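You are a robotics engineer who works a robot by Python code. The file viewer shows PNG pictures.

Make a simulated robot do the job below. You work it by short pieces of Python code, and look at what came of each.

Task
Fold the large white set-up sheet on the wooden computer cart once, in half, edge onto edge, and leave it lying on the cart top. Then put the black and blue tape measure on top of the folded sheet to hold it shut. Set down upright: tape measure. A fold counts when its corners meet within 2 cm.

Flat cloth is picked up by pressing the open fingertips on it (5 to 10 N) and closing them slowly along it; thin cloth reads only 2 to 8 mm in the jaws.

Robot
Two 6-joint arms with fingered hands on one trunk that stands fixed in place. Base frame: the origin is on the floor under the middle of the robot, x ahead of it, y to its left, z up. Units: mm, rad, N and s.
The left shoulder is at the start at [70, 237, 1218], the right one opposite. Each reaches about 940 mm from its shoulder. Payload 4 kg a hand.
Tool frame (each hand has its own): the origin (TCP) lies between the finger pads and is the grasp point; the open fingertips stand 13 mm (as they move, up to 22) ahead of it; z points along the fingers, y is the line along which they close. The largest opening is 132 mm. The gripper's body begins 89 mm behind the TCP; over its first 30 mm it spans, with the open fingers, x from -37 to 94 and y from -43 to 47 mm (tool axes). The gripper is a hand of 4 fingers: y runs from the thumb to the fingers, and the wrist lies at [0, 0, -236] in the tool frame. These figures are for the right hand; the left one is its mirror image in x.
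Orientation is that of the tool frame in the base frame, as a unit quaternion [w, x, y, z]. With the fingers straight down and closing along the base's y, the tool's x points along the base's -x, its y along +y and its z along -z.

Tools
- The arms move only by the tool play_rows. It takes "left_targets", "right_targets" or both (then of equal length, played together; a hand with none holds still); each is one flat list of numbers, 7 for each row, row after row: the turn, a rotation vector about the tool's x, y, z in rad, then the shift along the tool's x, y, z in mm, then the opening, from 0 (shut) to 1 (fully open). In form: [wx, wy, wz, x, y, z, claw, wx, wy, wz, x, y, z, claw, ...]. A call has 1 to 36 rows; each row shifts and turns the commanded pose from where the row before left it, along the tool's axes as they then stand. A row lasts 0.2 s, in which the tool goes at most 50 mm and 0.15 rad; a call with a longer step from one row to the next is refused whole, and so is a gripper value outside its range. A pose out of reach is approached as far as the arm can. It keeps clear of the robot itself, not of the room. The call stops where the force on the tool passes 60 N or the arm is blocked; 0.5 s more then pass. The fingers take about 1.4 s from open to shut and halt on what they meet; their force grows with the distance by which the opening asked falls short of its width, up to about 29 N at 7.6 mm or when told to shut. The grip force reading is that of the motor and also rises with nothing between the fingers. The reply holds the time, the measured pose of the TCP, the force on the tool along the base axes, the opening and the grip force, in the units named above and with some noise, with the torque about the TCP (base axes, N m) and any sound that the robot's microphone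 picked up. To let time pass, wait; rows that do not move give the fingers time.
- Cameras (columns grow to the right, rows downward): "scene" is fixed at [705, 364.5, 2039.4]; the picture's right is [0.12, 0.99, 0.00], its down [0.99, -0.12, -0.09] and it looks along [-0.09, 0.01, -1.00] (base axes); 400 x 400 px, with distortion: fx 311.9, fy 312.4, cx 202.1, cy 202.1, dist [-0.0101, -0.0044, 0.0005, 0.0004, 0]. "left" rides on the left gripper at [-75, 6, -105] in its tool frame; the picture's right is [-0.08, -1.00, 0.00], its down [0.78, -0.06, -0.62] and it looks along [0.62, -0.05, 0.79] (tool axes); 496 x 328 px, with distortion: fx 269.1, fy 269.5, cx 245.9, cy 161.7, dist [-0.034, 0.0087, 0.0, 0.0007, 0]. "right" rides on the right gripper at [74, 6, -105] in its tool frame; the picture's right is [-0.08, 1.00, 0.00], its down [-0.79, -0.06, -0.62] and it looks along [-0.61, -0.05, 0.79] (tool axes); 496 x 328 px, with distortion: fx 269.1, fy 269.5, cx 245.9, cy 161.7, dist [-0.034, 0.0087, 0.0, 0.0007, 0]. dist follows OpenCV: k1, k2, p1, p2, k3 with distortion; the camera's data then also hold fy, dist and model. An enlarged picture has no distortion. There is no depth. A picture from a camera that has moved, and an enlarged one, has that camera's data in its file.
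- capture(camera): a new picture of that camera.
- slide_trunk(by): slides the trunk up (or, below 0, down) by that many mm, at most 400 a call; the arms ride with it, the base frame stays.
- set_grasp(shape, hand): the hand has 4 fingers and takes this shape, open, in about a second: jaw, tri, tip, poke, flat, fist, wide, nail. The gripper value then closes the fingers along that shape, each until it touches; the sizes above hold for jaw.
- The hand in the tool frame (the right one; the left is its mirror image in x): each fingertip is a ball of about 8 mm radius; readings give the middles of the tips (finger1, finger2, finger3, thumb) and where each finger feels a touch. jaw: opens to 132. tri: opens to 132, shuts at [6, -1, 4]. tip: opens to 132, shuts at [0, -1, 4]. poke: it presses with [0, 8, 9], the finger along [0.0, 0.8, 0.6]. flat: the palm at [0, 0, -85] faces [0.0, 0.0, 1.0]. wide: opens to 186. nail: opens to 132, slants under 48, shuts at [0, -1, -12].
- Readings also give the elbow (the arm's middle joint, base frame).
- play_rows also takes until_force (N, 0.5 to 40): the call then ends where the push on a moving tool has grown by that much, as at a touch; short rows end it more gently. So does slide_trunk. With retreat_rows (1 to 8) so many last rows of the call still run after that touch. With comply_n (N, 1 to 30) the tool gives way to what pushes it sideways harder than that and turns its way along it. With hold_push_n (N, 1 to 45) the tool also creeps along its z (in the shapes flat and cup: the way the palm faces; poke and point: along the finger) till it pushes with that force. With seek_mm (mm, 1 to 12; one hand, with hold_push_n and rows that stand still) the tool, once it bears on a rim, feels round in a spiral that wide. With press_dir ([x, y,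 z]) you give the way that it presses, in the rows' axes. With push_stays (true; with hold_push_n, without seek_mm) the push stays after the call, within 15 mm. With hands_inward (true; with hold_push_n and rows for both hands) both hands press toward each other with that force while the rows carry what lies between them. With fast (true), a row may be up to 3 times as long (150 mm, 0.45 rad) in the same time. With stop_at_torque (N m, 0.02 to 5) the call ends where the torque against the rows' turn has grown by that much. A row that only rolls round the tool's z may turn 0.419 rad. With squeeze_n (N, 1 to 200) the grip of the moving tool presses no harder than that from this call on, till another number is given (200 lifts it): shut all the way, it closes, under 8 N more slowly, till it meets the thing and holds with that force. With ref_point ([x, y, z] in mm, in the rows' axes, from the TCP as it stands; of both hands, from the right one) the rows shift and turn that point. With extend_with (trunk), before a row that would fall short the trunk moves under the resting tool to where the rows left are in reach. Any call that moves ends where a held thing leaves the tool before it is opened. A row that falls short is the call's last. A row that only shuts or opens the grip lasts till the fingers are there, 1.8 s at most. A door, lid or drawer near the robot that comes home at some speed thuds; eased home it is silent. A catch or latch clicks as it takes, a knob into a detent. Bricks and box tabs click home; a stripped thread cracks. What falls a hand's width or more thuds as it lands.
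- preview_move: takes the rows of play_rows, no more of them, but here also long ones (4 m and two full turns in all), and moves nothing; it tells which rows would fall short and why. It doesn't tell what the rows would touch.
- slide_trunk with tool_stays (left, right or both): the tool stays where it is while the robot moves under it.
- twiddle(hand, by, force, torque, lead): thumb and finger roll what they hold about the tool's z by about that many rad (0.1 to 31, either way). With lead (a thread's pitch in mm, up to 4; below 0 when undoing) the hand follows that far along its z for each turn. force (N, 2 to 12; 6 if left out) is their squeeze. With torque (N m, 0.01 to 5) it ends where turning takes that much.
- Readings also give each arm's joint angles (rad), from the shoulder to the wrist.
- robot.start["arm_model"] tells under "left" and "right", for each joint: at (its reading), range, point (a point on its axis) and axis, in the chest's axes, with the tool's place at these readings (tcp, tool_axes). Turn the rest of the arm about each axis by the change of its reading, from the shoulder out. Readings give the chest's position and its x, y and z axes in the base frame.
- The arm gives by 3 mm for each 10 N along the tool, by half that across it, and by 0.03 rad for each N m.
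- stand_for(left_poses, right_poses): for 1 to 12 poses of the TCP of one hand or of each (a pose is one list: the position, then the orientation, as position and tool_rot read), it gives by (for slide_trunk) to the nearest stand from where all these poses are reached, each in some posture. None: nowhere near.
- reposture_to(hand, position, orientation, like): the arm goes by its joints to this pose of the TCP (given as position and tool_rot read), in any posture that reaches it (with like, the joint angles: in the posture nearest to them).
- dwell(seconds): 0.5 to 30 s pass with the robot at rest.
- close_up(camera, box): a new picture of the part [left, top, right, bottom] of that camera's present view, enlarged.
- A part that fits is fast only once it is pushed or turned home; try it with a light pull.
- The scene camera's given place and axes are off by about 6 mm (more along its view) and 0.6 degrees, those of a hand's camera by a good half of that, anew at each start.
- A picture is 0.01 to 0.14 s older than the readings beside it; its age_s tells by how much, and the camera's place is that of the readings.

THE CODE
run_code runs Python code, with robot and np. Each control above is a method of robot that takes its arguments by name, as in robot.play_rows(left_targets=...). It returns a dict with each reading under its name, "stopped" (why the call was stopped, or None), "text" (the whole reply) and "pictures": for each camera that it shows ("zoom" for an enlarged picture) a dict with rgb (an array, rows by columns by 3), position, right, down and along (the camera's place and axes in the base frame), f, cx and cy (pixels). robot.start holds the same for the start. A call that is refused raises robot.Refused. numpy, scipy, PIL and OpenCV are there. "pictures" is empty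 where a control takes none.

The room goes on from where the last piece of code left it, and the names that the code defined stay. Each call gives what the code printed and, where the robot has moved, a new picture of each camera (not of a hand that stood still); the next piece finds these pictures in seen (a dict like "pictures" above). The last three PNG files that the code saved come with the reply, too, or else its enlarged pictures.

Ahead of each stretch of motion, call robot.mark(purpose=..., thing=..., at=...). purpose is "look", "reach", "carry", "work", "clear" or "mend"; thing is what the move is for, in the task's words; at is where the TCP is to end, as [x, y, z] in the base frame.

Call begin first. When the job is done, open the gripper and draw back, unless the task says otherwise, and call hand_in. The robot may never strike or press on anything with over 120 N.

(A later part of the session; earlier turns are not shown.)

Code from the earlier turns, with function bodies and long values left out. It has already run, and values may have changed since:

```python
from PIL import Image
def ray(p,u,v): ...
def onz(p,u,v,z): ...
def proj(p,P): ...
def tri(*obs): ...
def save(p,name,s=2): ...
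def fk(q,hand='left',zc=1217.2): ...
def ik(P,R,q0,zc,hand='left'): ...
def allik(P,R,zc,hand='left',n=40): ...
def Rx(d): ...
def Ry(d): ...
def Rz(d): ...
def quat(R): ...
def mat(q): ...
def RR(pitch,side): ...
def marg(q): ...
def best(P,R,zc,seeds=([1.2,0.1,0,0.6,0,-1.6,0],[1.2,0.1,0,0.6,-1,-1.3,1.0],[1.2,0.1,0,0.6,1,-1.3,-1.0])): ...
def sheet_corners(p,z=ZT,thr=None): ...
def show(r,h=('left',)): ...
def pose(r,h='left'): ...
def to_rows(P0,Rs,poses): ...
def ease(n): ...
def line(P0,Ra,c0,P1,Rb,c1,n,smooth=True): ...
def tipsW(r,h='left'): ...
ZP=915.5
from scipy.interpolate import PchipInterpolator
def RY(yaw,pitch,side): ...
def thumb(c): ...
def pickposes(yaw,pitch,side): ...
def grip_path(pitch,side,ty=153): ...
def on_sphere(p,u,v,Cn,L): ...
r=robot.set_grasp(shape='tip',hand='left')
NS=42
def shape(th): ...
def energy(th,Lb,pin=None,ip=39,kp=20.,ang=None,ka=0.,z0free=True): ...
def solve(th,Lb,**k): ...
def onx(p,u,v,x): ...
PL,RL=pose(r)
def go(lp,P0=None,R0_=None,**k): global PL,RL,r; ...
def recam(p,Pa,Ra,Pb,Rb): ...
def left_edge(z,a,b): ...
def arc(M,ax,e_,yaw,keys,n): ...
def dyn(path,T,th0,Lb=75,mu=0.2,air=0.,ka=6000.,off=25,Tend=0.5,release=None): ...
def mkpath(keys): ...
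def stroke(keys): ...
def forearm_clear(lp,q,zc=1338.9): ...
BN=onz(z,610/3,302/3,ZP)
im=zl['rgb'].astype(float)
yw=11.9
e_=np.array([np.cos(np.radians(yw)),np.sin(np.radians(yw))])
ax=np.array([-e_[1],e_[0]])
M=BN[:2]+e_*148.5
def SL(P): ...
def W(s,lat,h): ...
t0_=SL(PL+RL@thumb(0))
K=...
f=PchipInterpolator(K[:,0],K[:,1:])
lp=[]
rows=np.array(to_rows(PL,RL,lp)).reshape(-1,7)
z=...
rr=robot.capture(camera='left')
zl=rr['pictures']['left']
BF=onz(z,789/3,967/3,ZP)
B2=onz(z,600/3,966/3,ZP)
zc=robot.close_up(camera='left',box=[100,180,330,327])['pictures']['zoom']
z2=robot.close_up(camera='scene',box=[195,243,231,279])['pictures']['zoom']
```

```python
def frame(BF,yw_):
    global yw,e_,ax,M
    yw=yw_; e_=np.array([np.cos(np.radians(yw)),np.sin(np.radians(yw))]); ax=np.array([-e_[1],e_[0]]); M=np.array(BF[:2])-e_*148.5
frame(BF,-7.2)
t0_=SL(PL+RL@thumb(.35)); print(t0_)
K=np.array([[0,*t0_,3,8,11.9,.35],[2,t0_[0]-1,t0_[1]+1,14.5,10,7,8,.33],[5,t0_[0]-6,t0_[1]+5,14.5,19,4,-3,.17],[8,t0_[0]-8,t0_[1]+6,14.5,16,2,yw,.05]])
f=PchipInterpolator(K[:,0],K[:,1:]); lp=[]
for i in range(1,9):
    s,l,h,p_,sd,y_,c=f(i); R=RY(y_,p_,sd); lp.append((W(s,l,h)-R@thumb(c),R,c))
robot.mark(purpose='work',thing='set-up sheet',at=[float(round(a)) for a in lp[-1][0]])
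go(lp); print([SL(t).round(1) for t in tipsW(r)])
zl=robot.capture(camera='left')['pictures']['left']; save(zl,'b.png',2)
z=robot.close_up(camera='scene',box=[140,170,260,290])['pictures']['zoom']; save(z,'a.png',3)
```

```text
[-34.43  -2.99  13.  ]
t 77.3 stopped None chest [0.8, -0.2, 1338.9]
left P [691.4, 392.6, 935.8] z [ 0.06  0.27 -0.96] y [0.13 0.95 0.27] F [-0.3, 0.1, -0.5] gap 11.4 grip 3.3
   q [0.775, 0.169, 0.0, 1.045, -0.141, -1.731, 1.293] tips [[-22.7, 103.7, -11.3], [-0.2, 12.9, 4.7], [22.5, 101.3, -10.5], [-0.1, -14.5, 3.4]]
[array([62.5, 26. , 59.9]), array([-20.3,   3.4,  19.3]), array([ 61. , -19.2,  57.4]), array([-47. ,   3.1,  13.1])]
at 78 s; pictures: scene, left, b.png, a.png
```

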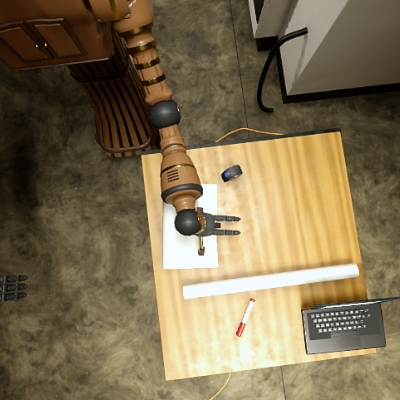

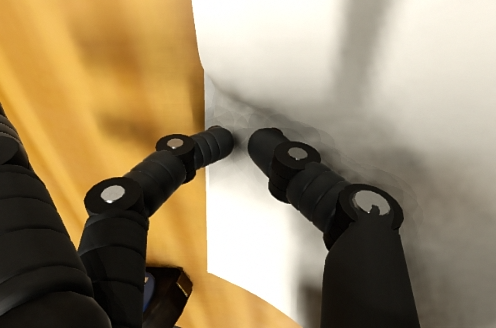

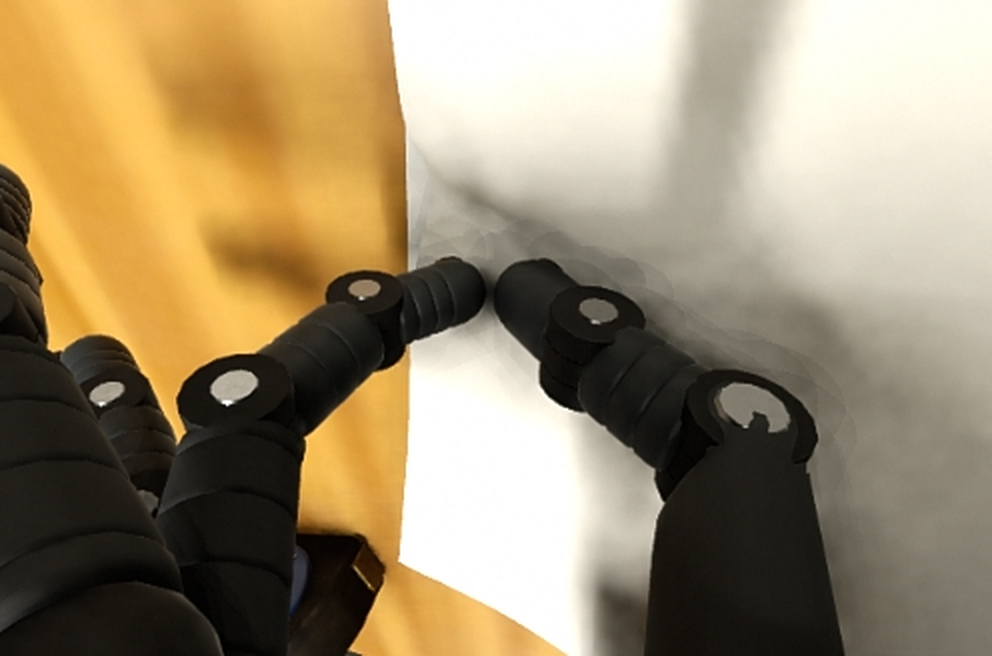

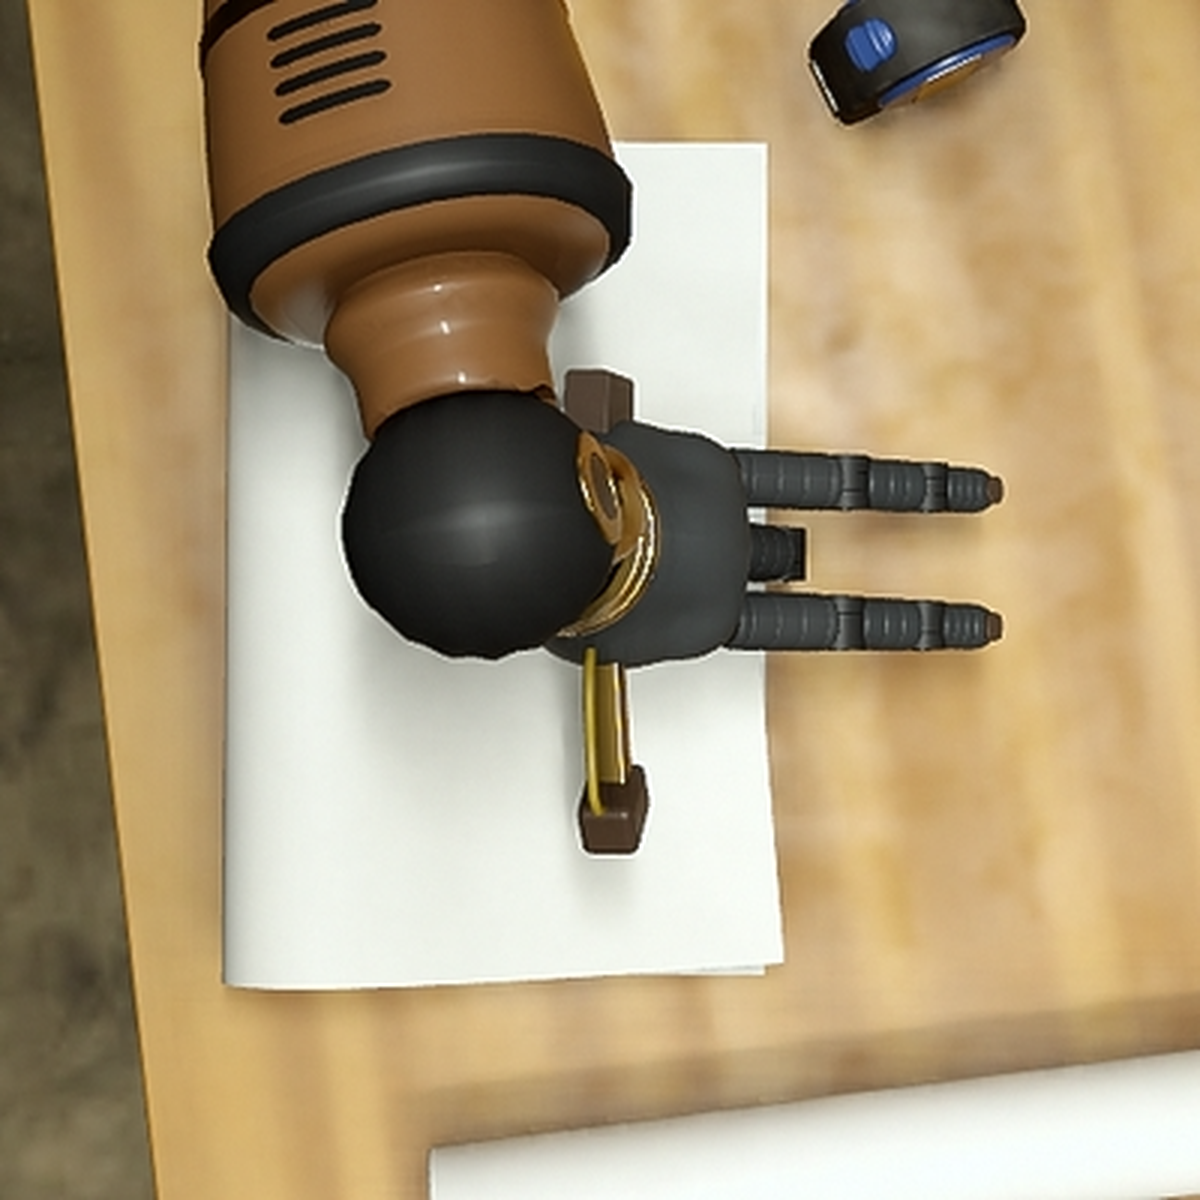

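```python
Tth=PL+RL@thumb(.05)
BF=onz(z,764/3,974/3,ZP); BNn=onz(z,767/3,142/3,ZP); print(BF,BNn,np.degrees(np.arctan2(*(BF-BNn)[1::-1])))
frame(BF,-7.2)
def f2(c): return np.array([0,8+65*c,5.])
t0_=SL(Tth); print('thumb',t0_,'f2',SL(PL+RL@f2(.05)))
lp=[]
for a in ease(5):
    c=0.05-0.035*min(1,2*a); R=RY(yw,16-21*a,2-2*a); h=14.5-1.8*a
    lp.append((W(t0_[0],t0_[1],h)-R@thumb(c),R,c))
print(SL(lp[-1][0]+lp[-1][1]@f2(lp[-1][2])))
go(lp+[lp[-1]]*2,squeeze_n=200); print([SL(t).round(1) for t in tipsW(r)]); print(r.get('left_mean force'))
zl=robot.capture(camera='left')['pictures']['left']; save(zl,'b.png',2)
```

```text
[841.33 398.93 915.5 ] [545.45 437.65 915.5 ] -7.453742263082838
thumb [-33.55   0.53  14.5 ] f2 [-9.88  0.55 20.66]
[-13.74   0.53  10.36]
t 80.2 stopped stopped in row 7 (left hand): the held thing left the tool; the commanded pose is now the measured one chest [0.8, -0.5, 1338.9]
left P [690.1, 394.5, 931.1] z [-0.02 -0.08 -1.  ] y [ 0.13  0.99 -0.08] F [0.8, -0.2, -0.5] gap 0.0 grip 0.1
   q [0.908, 0.29, 0.0, 0.78, 0.257, -1.74, 1.25] tips [[-22.9, 102.0, -11.3], [0.2, 7.5, 6.1], [23.0, 97.8, -7.8], [-0.3, -8.3, 4.2]]
[array([79.2, 22. , 18.3]), array([-16.4,  -1.2,   8.9]), array([ 74.8, -23.9,  15.5]), array([-32. ,  -0.7,  12.1])]
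[-0.01, -0.9, -0.16]
at 81 s; pictures: scene, left, b.png
```

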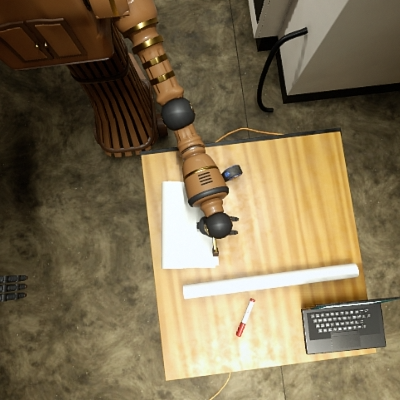

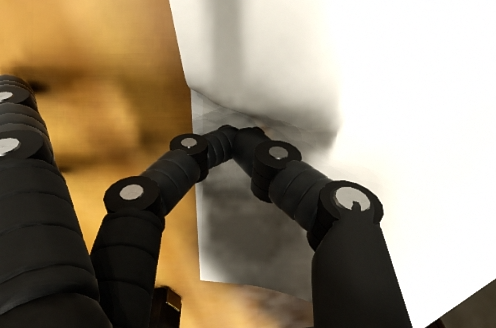

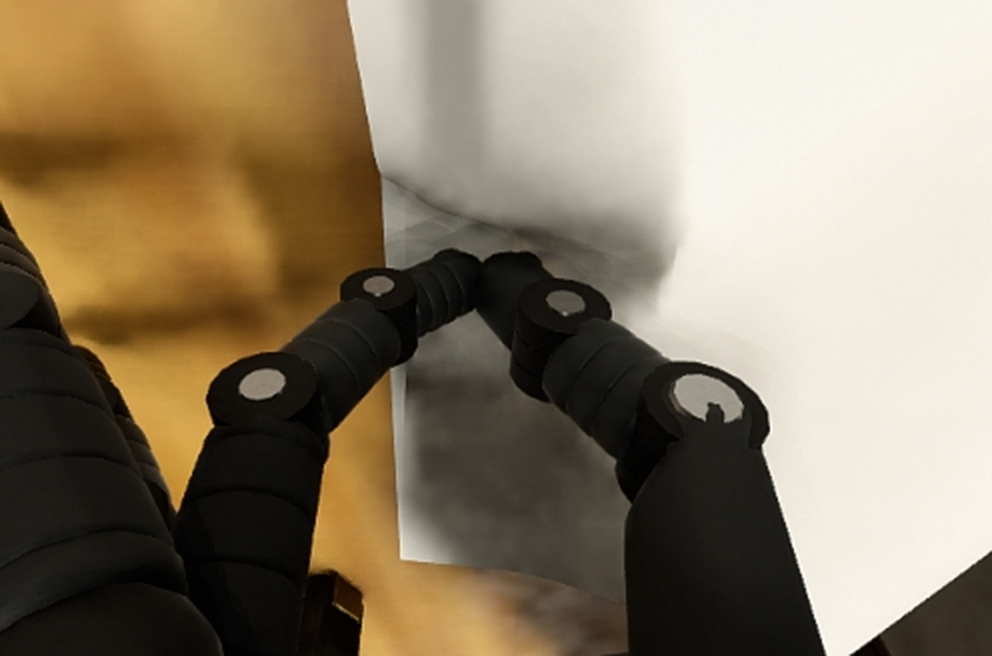

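```python
F2=np.array([-16.4,-1.0,8.6])
K=np.array([[0,-4.8,0.015],[2,-6,0.08],[5,-9.5,0.33],[9,-13.5,0.68],[12,-14,0.92],[14,-11,1.0]])
f=PchipInterpolator(K[:,0],K[:,1:]); lp=[]
for i in range(1,15):
    p_,c=f(i); R=RY(yw,p_,0); lp.append((W(*F2)-R@f2(c),R,c))
print([round((p+R@[22,102,-11])[2]-8-ZP) for p,R,c in lp])
robot.mark(purpose='work',thing='set-up sheet',at=[float(round(a)) for a in lp[-1][0]])
go(lp); print([SL(t).round(1) for t in tipsW(r)])
zl=robot.capture(camera='left')['pictures']['left']; save(zl,'b.png',2)
z=robot.close_up(camera='scene',box=[140,170,260,290])['pictures']['zoom']; save(z,'a.png',3)
```

```text
[8, 7, 6, 5, 4, 4, 4, 4, 5, 6, 7, 8, 9, 11]
t 85.1 stopped None chest [0.9, -0.8, 1338.9]
left P [683.0, 331.1, 943.5] z [-0.03 -0.19 -0.98] y [ 0.12  0.97 -0.19] F [-0.9, 0.7, 0.4] gap 131.1 grip 0.1
   q [0.853, 0.237, 0.0, 0.92, 0.353, -1.834, 1.346] tips [[-22.8, 102.6, -12.1], [0.9, 74.5, 4.6], [22.8, 102.1, -11.7], [-0.4, -76.2, 3.9]]
[array([15.8, 22.8, 20.2]), array([-14.9,  -0.9,   9.2]), array([ 15.3, -22.8,  20. ]), array([-162.7,    0.3,   38.8])]
at 86 s; pictures: scene, left, b.png, a.png
```

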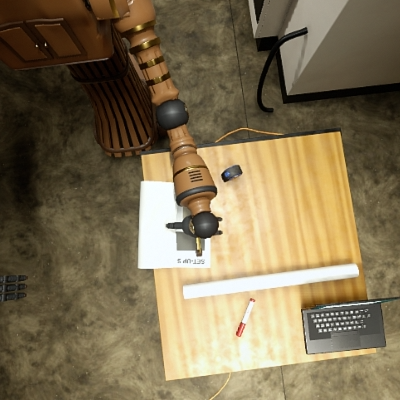

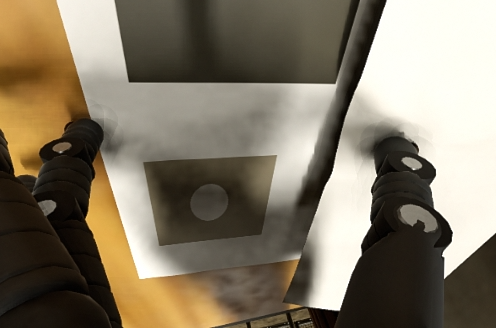

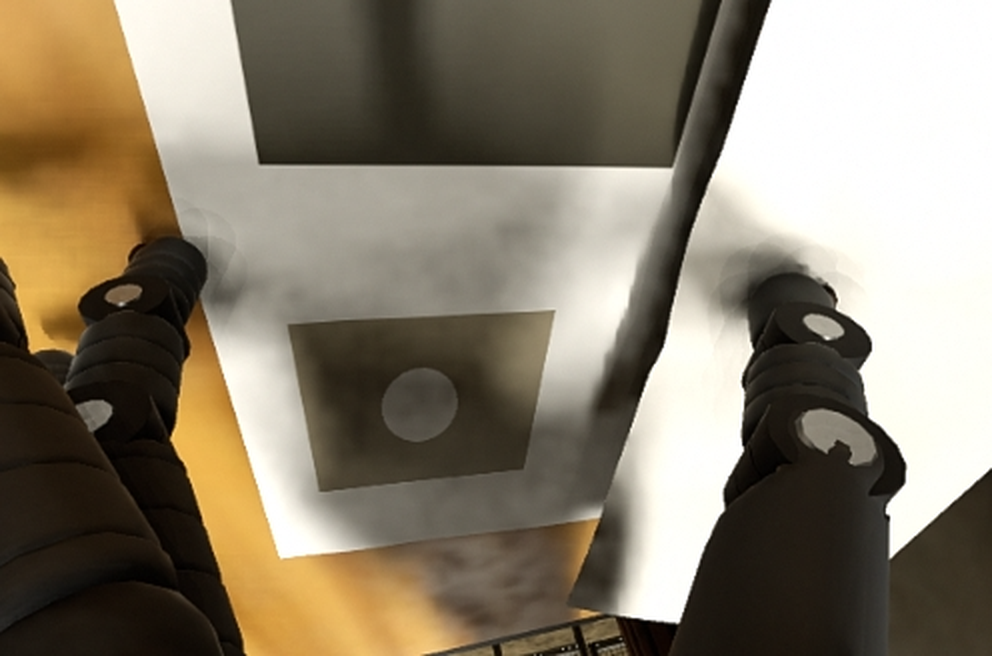

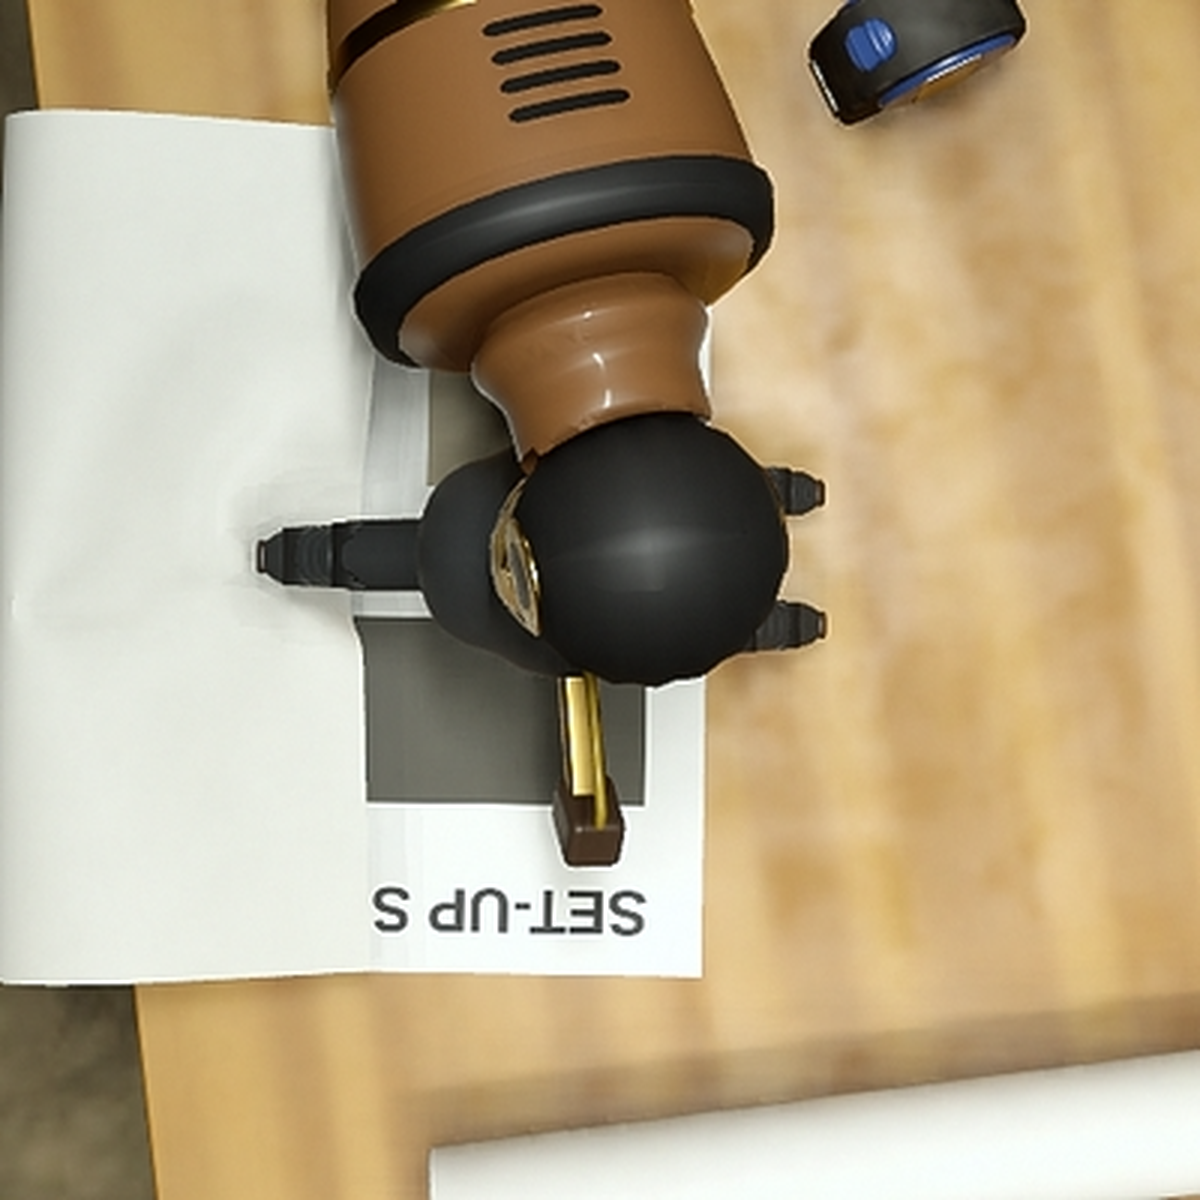

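```python
z=robot.close_up(camera='scene',box=[125,170,245,290])['pictures']['zoom']; save(z,'a.png',3)
o=150
BF=onz(z,(702+o)/3,976/3,ZP); B2=onz(z,(710+o)/3,320/3,ZP); y_=np.degrees(np.arctan2(*(BF-B2)[1::-1])); print(BF,y_)
frame(BF,y_)
print('tips',[SL(t).round(1) for t in tipsW(r)])
for h in (10,25,40): print(h,'top edge',[SL(onz(z,(u+o)/3,v/3,ZP+h)).round() for u,v in [(367,400),(354,600),(365,700),(368,968)]],'cam',[SL(onz(zl,u/2,v/2,ZP+h)).round() for u,v in [(770,0),(690,240),(570,603)]])
print('cam bottom edge',[SL(onz(zl,u/2,v/2,ZP)).round() for u,v in [(114,0),(280,557)]])
print('outer',[SL(onz(z,(u+o)/3,v/3,ZP+32)).round() for u,v in [(6,118),(0,980)]])
for h in (50,60,70): print(h,'width at top',np.linalg.norm(onz(z,(60+o)/3,110/3,ZP+h)-onz(z,(60+o)/3,984/3,ZP+h)).round(1))
for Lb in (55,62,69,76):
    th=np.zeros(NS+1)
    for pin in [(None,30),(None,80),(None,140),(-220,200),(-170,170),(-140,100)]: th,F=solve(th,Lb,pin=pin)
    out=[]
    for s in (-141,-120,-100,-80,-60,-40,-28):
        t2,F=solve(th,Lb,pin=(s,30),kp=100.); y,zz_=shape(t2[:-1]); zz_=zz_+t2[-1]*50
        out.append('%d: H%.0f N%.0f top%.0f out%.0f tip%.0f'%(s,F[0],F[1],zz_.max(),y.min(),zz_[-1]))
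    print(Lb,' | '.join(out))
```

```text
[839.47 376.98 915.5 ] -7.850529084522625
tips [array([36.4, 21.5, 20.2]), array([ 5.4, -1.9,  9.2]), array([ 35.4, -24.1,  20. ]), array([-142.4,    1. ,   38.8])]
10 top edge [array([-123.,  -54.,   10.]), array([-126.,   17.,   10.]), array([-121.,   53.,   10.]), array([-118.,  146.,   10.])] cam [array([-126.,   65.,   10.]), array([-127.,    6.,   10.]), array([-134., -216.,   10.])]
25 top edge [array([-122.,  -53.,   25.]), array([-125.,   17.,   25.]), array([-120.,   52.,   25.]), array([-117.,  145.,   25.])] cam [array([-115.,   66.,   25.]), array([-116.,   15.,   25.]), array([-122., -179.,   25.])]
40 top edge [array([-120.,  -52.,   40.]), array([-123.,   17.,   40.]), array([-119.,   52.,   40.]), array([-116.,  143.,   40.])] cam [array([-105.,   67.,   40.]), array([-105.,   23.,   40.]), array([-110., -142.,   40.])]
cam bottom edge [array([ 5., 55.,  0.]), array([   5., -149.,    0.])]
outer [array([-251., -151.,   32.]), array([-243.,  150.,   32.])]
50 width at top 299.9
60 width at top 297.1
70 width at top 294.3
55 -141: H15 N28 top55 out-248 tip15 | -120: H17 N39 top56 out-238 tip16 | -100: H18 N48 top56 out-228 tip17 | -80: H19 N56 top56 out-218 tip19 | -60: H19 N64 top56 out-208 tip21 | -40: H17 N71 top55 out-199 tip24 | -28: H17 N75 top54 out-193 tip25
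62 -141: H9 N6 top59 out-246 tip13 | -120: H13 N20 top61 out-235 tip14 | -100: H16 N31 top62 out-225 tip15 | -80: H18 N41 top62 out-215 tip16 | -60: H19 N50 top63 out-205 tip17 | -40: H20 N59 top63 out-196 tip19 | -28: H20 N63 top62 out-190 tip20
69 -141: H-1 N-22 top62 out-244 tip12 | -120: H5 N-4 top64 out-233 tip12 | -100: H11 N10 top66 out-223 tip13 | -80: H14 N23 top67 out-213 tip14 | -60: H17 N34 top68 out-203 tip15 | -40: H19 N43 top68 out-193 tip16 | -28: H19 N49 top69 out-187 tip17
76 -141: H-13 N-55 top64 out-243 tip11 | -120: H-5 N-33 top67 out-232 tip11 | -100: H1 N-15 top70 out-221 tip11 | -80: H7 N1 top72 out-210 tip12 | -60: H11 N14 top73 out-200 tip13 | -40: H14 N26 top74 out-190 tip14 | -28: H16 N32 top75 out-184 tip14
at 86 s; pictures: a.png
```

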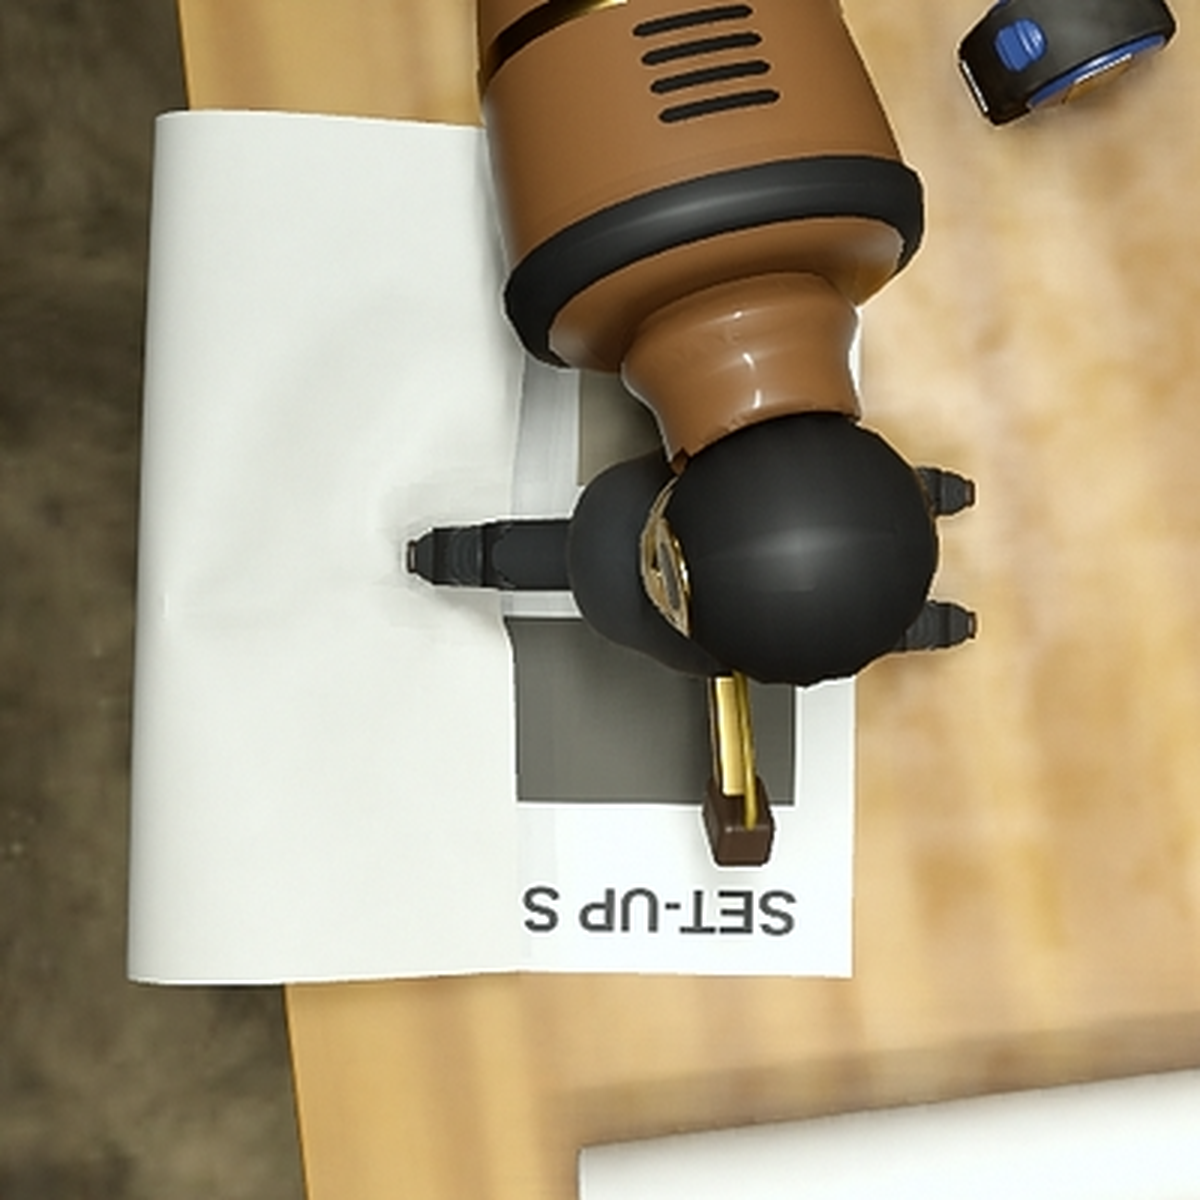

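```python
def thumb(c): return np.array([-0.3,-7.5-68.5*c,3.9])
def f2(c): return np.array([0.3,7.5+67*c,4.8])
t0_=SL(PL+RL@thumb(1)); print(t0_)
N=30; lp=[]
u=np.r_[0,np.cumsum(np.minimum(np.minimum((np.arange(N)+.5)/5,(N-np.arange(N)-.5)/4),1))]; u=u[1:]/u[-1]
fp=PchipInterpolator([0,0.06,0.3,0.6,1],[-11,-2,16,25,28]); fc=PchipInterpolator([0,0.5,0.9,1],[1,1,0.62,0.55])
for a in u:
    R=RY(-7.2+(yw-180+7.2)*a,float(fp(a)),0); c=float(fc(a))
    lp.append((W(t0_[0],t0_[1],t0_[2]-4*min(1,4*a))-R@thumb(c),R,c))
rows=np.array(to_rows(PL,RL,lp)).reshape(-1,7); print(np.linalg.norm(rows[:,:3],axis=1).max())
print([SL(p+R@f2(c)).round() for p,R,c in lp[::3]+lp[-1:]])
print(robot.preview_move(left_targets=to_rows(PL,RL,lp))['text'].split('\n')[0])
q=r['left_joint angles']
for p,R,c in lp[::4]+lp[-1:]:
    q,e=ik(p,R,q,1338.9); print(q,round(e,1))
```

```text
[-142.14   -0.     38.11]
0.13858078626681058
[array([ 6., -0., 10.]), array([ 6., 27., 32.]), array([-14.,  77.,  57.]), array([-53., 115.,  74.]), array([-102.,  136.,   86.]), array([-153.,  137.,   94.]), array([-197.,  113.,   93.]), array([-220.,   72.,   87.]), array([-226.,   33.,   80.]), array([-223.,    6.,   76.]), array([-222.,    1.,   75.])]
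every row is in reach
[ 0.85  0.23  0.    0.92  0.34 -1.83  1.33] 0.0
[ 0.89  0.14  0.    0.94  0.06 -1.81  1.04] 0.0
[ 0.82  0.06  0.    1.08 -0.1  -1.71  0.58] 0.0
[ 0.74  0.04  0.    1.24 -0.02 -1.62  0.12] 0.0
[ 0.69  0.07  0.    1.32  0.21 -1.61 -0.33] 0.0
[ 0.67  0.12  0.    1.32  0.46 -1.68 -0.78] 0.0
[ 0.73  0.17  0.    1.2   0.62 -1.81 -1.25] 0.0
[ 0.81  0.17  0.    1.04  0.63 -1.92 -1.62] 0.0
[ 0.81  0.17  0.    1.03  0.63 -1.92 -1.63] 0.0
at 86 s; pictures: scene
```

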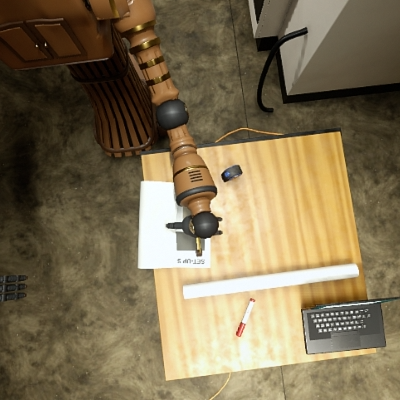

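```python
robot.mark(purpose='mend',thing='set-up sheet',at=[float(round(a)) for a in lp[-1][0]])
go(lp); print([SL(t).round(1) for t in tipsW(r)])
zl=robot.capture(camera='left')['pictures']['left']; save(zl,'b.png',2)
z=robot.close_up(camera='scene',box=[125,170,245,290])['pictures']['zoom']; save(z,'a.png',3)
```

```text
t 92.1 stopped None chest [0.8, -0.7, 1338.9]
left P [668.2, 218.3, 974.4] z [-0.06 -0.47 -0.88] y [-0.12 -0.87  0.47] F [0.4, 0.1, 0.1] gap 73.8 grip 0.1
   q [0.813, 0.166, 0.0, 1.037, 0.632, -1.923, -1.634] tips [[-22.8, 102.6, -12.1], [-0.3, 43.7, 5.1], [22.8, 102.1, -11.7], [0.1, -47.0, 4.1]]
[array([-265.4,  -22.4,  117.8]), array([-221.5,    0.2,   75. ]), array([-265.2,   23.2,  117.3]), array([-141. ,    0.7,   33.2])]
at 92 s; pictures: scene, left, b.png, a.png
```

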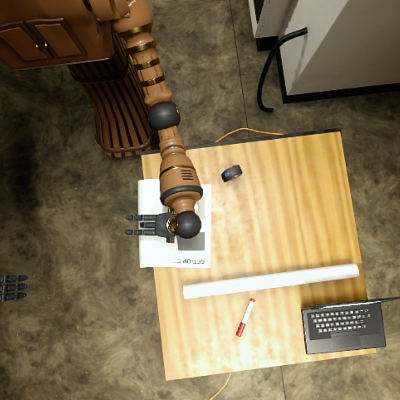

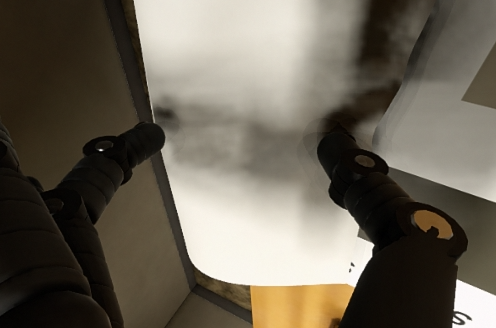

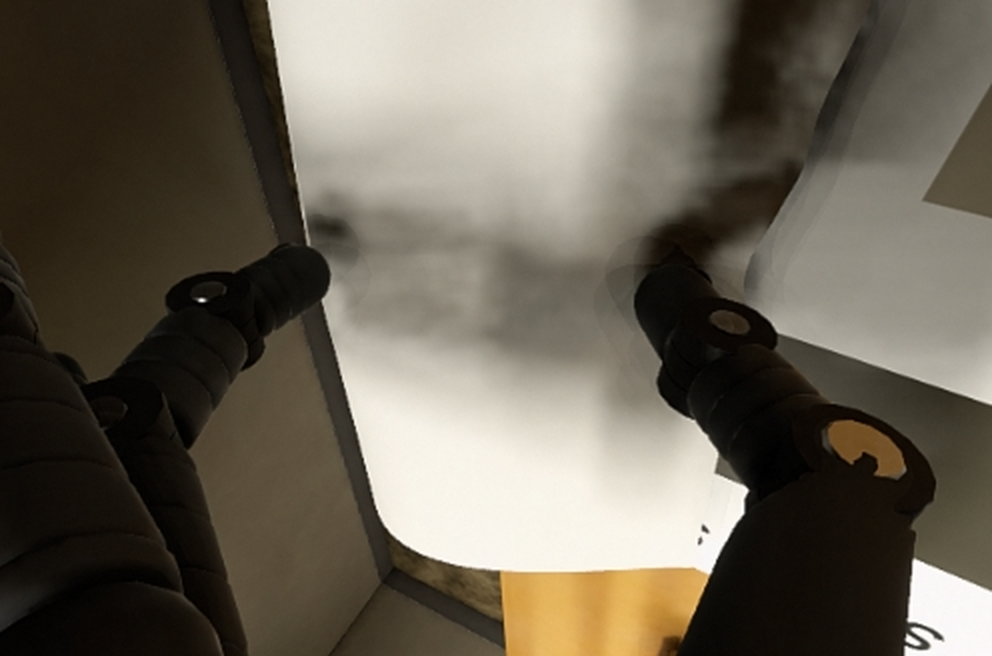

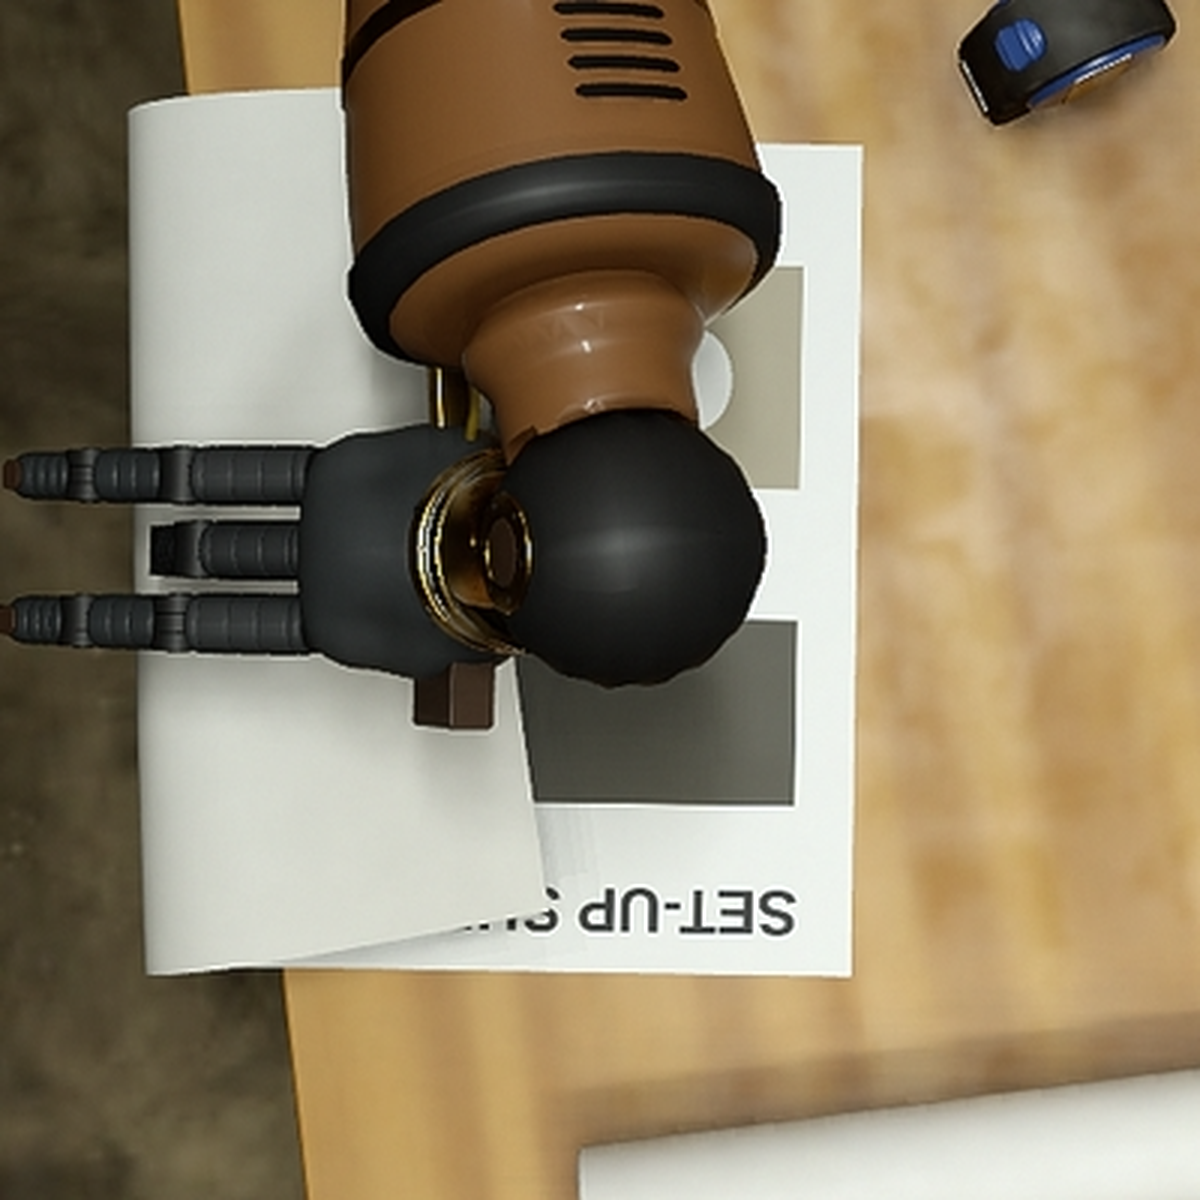

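```python
BF=onz(z,850/3,976/3,ZP); BNn=onz(z,862/3,146/3,ZP); frame(BF,np.degrees(np.arctan2(*(BF-BNn)[1::-1]))); print(BF,yw)
YH=yw-180
def by_f2(K):
    K=np.array(K,float); f=PchipInterpolator(K[:,0],K[:,1:]); out=[]
    for i in range(1,int(K[-1,0])+1):
        s,l,h,p_,c=f(i); R=RY(YH,p_,0); out.append((W(s,l,h)-R@f2(c),R,c))
    return out
a0=SL(PL+RL@f2(.55)); print(a0,SL(PL+RL@thumb(.55)))
lp=by_f2([[0,*a0,28,.55],[2,a0[0]-1,a0[1],66,22,.54],[5,a0[0]-2,a0[1],50,13,.52],[7,a0[0]+8,a0[1]+.5,48,12.5,.52],[12,a0[0]+68,a0[1]+4,46,13,.52],[17,a0[0]+108,a0[1]+6,44,13,.52],[18,a0[0]+110,a0[1]+6,44,13,.52]])
print([SL(p+R@thumb(c)).round() for p,R,c in lp[::2]])
robot.mark(purpose='work',thing='set-up sheet',at=[float(round(a)) for a in lp[-1][0]])
go(lp); print([SL(t).round(1) for t in tipsW(r)])
zl=robot.capture(camera='left')['pictures']['left']; save(zl,'b.png',2)
z=robot.close_up(camera='scene',box=[125,170,245,290])['pictures']['zoom']; save(z,'a.png',3)
```

```text
[839.38 376.28 915.5 ] -7.978748354102865
[-221.22    1.08   75.35] [-141.76    0.3    34.11]
[array([-141.,    0.,   34.]), array([-140.,    0.,   33.]), array([-140.,    0.,   32.]), array([-130.,    1.,   30.]), array([-108.,    2.,   29.]), array([-81.,   4.,  28.]), array([-60.,   5.,  27.]), array([-41.,   6.,  26.]), array([-30.,   6.,  26.])]
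t 96.3 stopped None chest [1.0, -0.5, 1338.9]
left P [690.4, 328.5, 955.0] z [-0.04 -0.23 -0.97] y [-0.13 -0.96  0.23] F [1.1, -0.1, 0.1] gap 68.8 grip 0.0
   q [0.902, 0.243, 0.0, 0.855, 0.38, -1.836, -1.817] tips [[-22.9, 101.8, -11.9], [-0.6, 42.0, 5.4], [23.5, 99.9, -9.9], [-0.6, -44.1, 4.2]]
[array([-164.3,  -15. ,   74.7]), array([-110.1,    7.1,   44. ]), array([-162.9,   31.4,   72.1]), array([-26.1,   6.9,  25.2])]
at 96 s; pictures: scene, left, b.png, a.png
```

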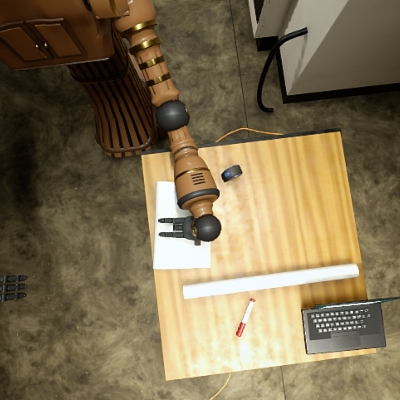

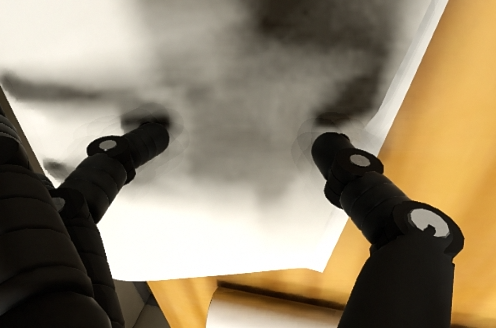

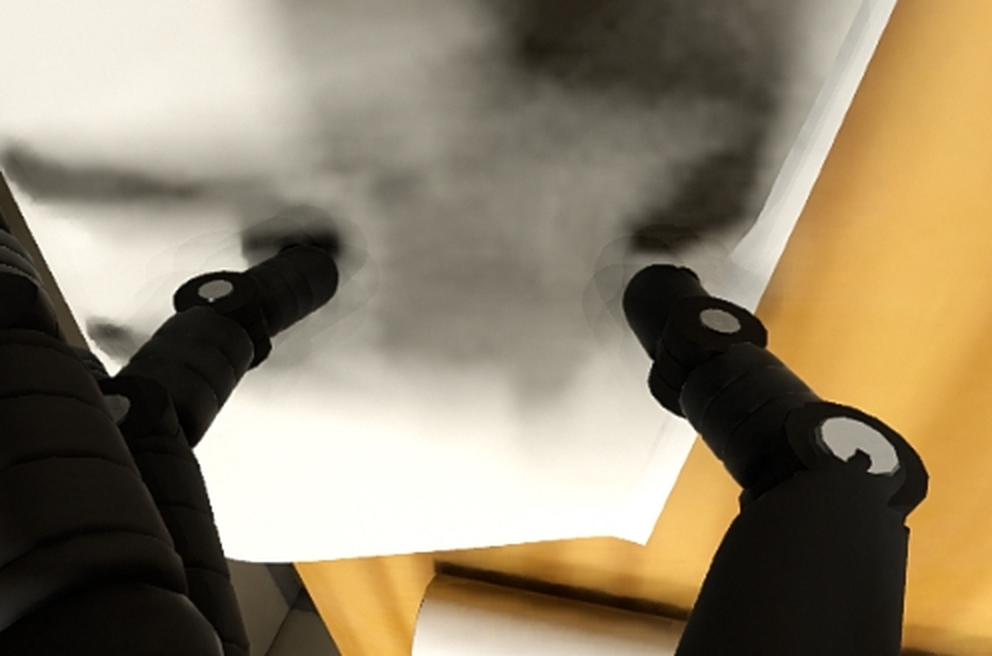

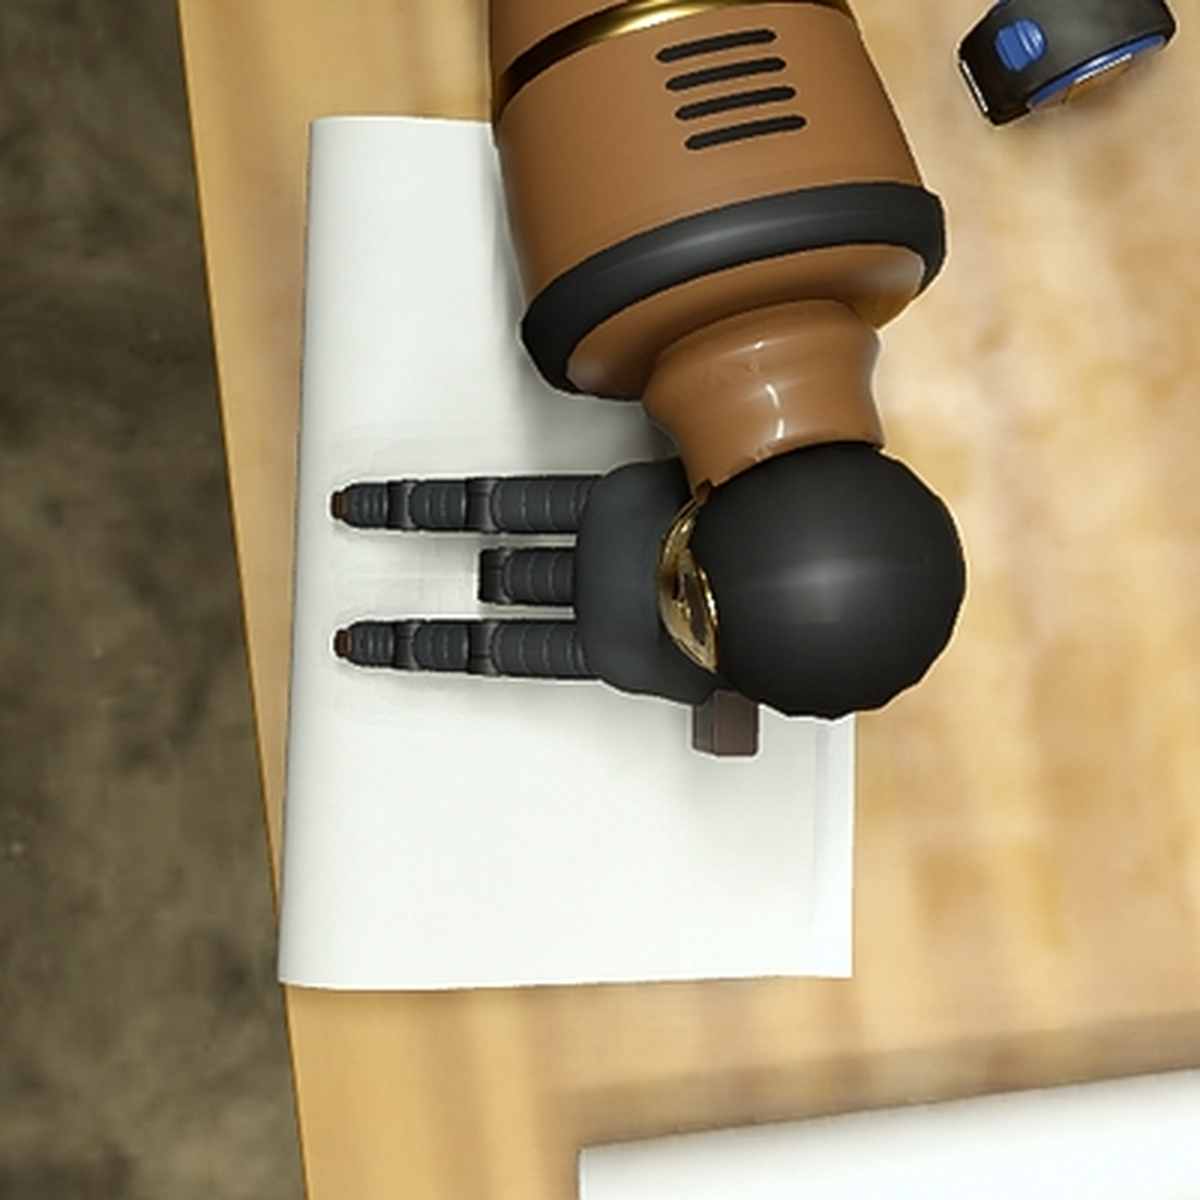

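```python
def enh(p,name,s=3,lo=150,hi=255):
    im=p['rgb'].astype(float); im=np.clip((im-lo)/(hi-lo),0,1)*255
    Image.fromarray(im.astype(np.uint8)).resize((im.shape[1]*s,im.shape[0]*s),Image.LANCZOS).save(name)
z2=robot.close_up(camera='scene',box=[185,236,221,272])['pictures']['zoom']; enh(z2,'a.png',2,170,245)
zc=robot.close_up(camera='left',box=[280,0,496,290])['pictures']['zoom']; enh(zc,'b.png',2,90,255)
print('fold outer',[SL(onz(z,u/3,v/3,ZP+30)).round() for u,v in [(310,122),(294,550),(278,980)]])
print('top edge far',[SL(onz(z,u/3,v/3,ZP+5)).round() for u,v in [(812,972),(816,730)]])
print('cam top edge',[SL(onz(zl,u/2,v/2,ZP+5)).round() for u,v in [(862,0),(735,250),(610,537)]],'cam bottom',[SL(onz(zl,u/2,v/2,ZP)).round() for u,v in [(896,0),(760,300),(646,545)]])
```

```text
fold outer [array([-197., -150.,   30.]), array([-198.,    1.,   30.]), array([-199.,  150.,   30.])]
top edge far [array([-14., 147.,   5.]), array([-14.,  62.,   5.])]
cam top edge [array([ -5., -58.,   5.]), array([-10.,   1.,   5.]), array([-13., 144.,   5.])] cam bottom [array([  3., -58.,   0.]), array([ 4., 18.,  0.]), array([  5., 151.,   0.])]
at 96 s; pictures: a.png, b.png
```

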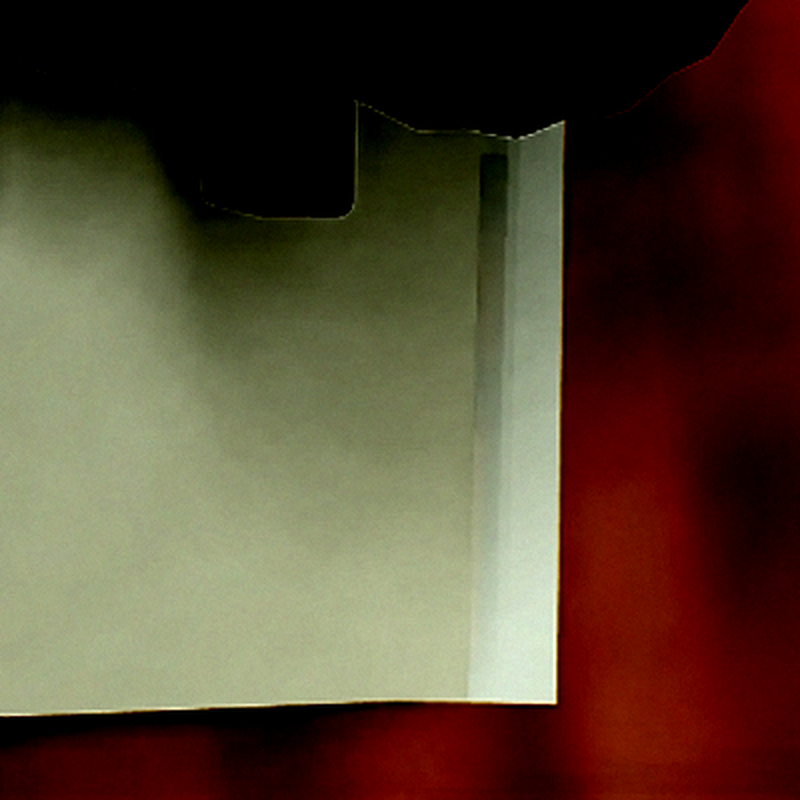

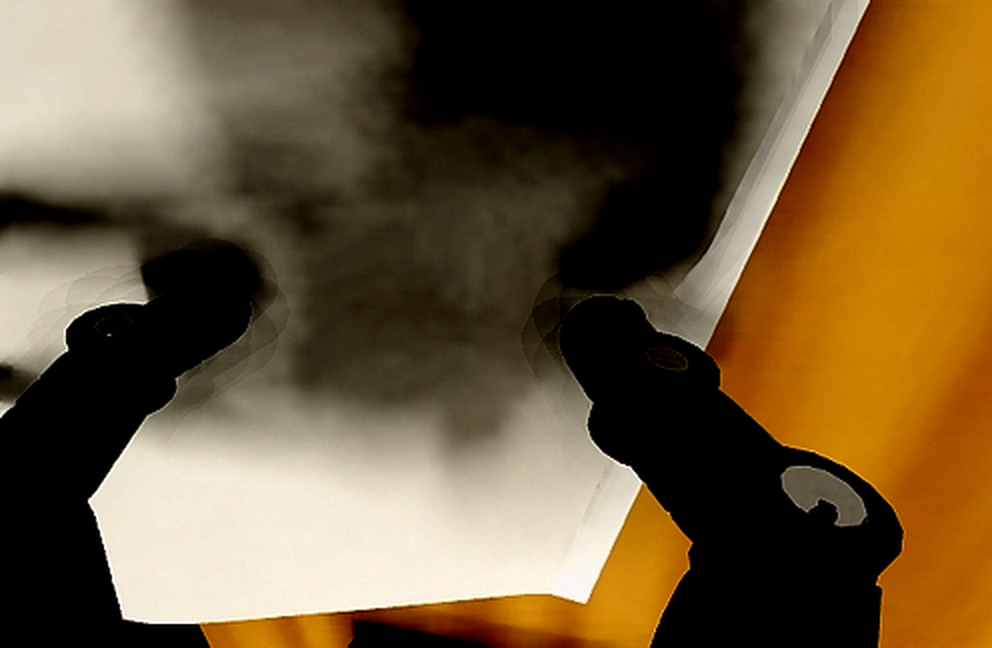

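```python
a0=SL(PL+RL@f2(.52)); print(a0)
lp=by_f2([[0,*a0,13,.52],[3,a0[0]+12,a0[1]+1,44,13,.43],[6,a0[0]+12,a0[1]+1,44,24.5,.465]])
tp=SL(lp[-1][0]+lp[-1][1]@thumb(lp[-1][2])); print('thumb pin',tp)
def by_thumb(K):
    K=np.array(K,float); f=PchipInterpolator(K[:,0],K[:,1:]); out=[]
    for i in range(1,int(K[-1,0])+1):
        s,l,h,p_,c=f(i); R=RY(YH,p_,0); out.append((W(s,l,h)-R@thumb(c),R,c))
    return out
TP=np.array([tp[0],tp[1],11.5])
lp+=by_thumb([[0,*tp,24.5,.465],[3,*TP,39,.475],[6,*TP,39,.66],[9,*TP,34,.88],[12,*TP,30,1]])
print([SL(p+R@f2(c)).round() for p,R,c in lp[5:]])
go(lp); print([SL(t).round(1) for t in tipsW(r)])
zl=robot.capture(camera='left')['pictures']['left']; save(zl,'b.png',2)
z=robot.close_up(camera='scene',box=[125,170,245,290])['pictures']['zoom']; save(z,'a.png',3)
```

```text
[-111.22    7.08   44.  ]
thumb pin [-27.87   7.48  12.47]
[array([-99.,   8.,  44.]), array([-95.,   8.,  52.]), array([-91.,   8.,  58.]), array([-90.,   8.,  61.]), array([-94.,   8.,  64.]), array([-102.,    8.,   70.]), array([-110.,    8.,   77.]), array([-119.,    8.,   81.]), array([-130.,    8.,   84.]), array([-140.,    8.,   86.]), array([-147.,    8.,   87.]), array([-154.,    8.,   87.]), array([-159.,    8.,   86.])]
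NOT MOVED: left hand would fall short: row 8 (row 8: the arm is stretched; short by 3.0 mm and 0.087 rad; another posture of the arm reaches the last pose; with extend_with the robot looks for a place from which the rows are in reach)
[array([-164.3,  -15. ,   74.7]), array([-110.1,    7.1,   44. ]), array([-162.9,   31.4,   72.1]), array([-26.1,   6.9,  25.2])]
at 96 s; pictures: scene, b.png, a.png
```

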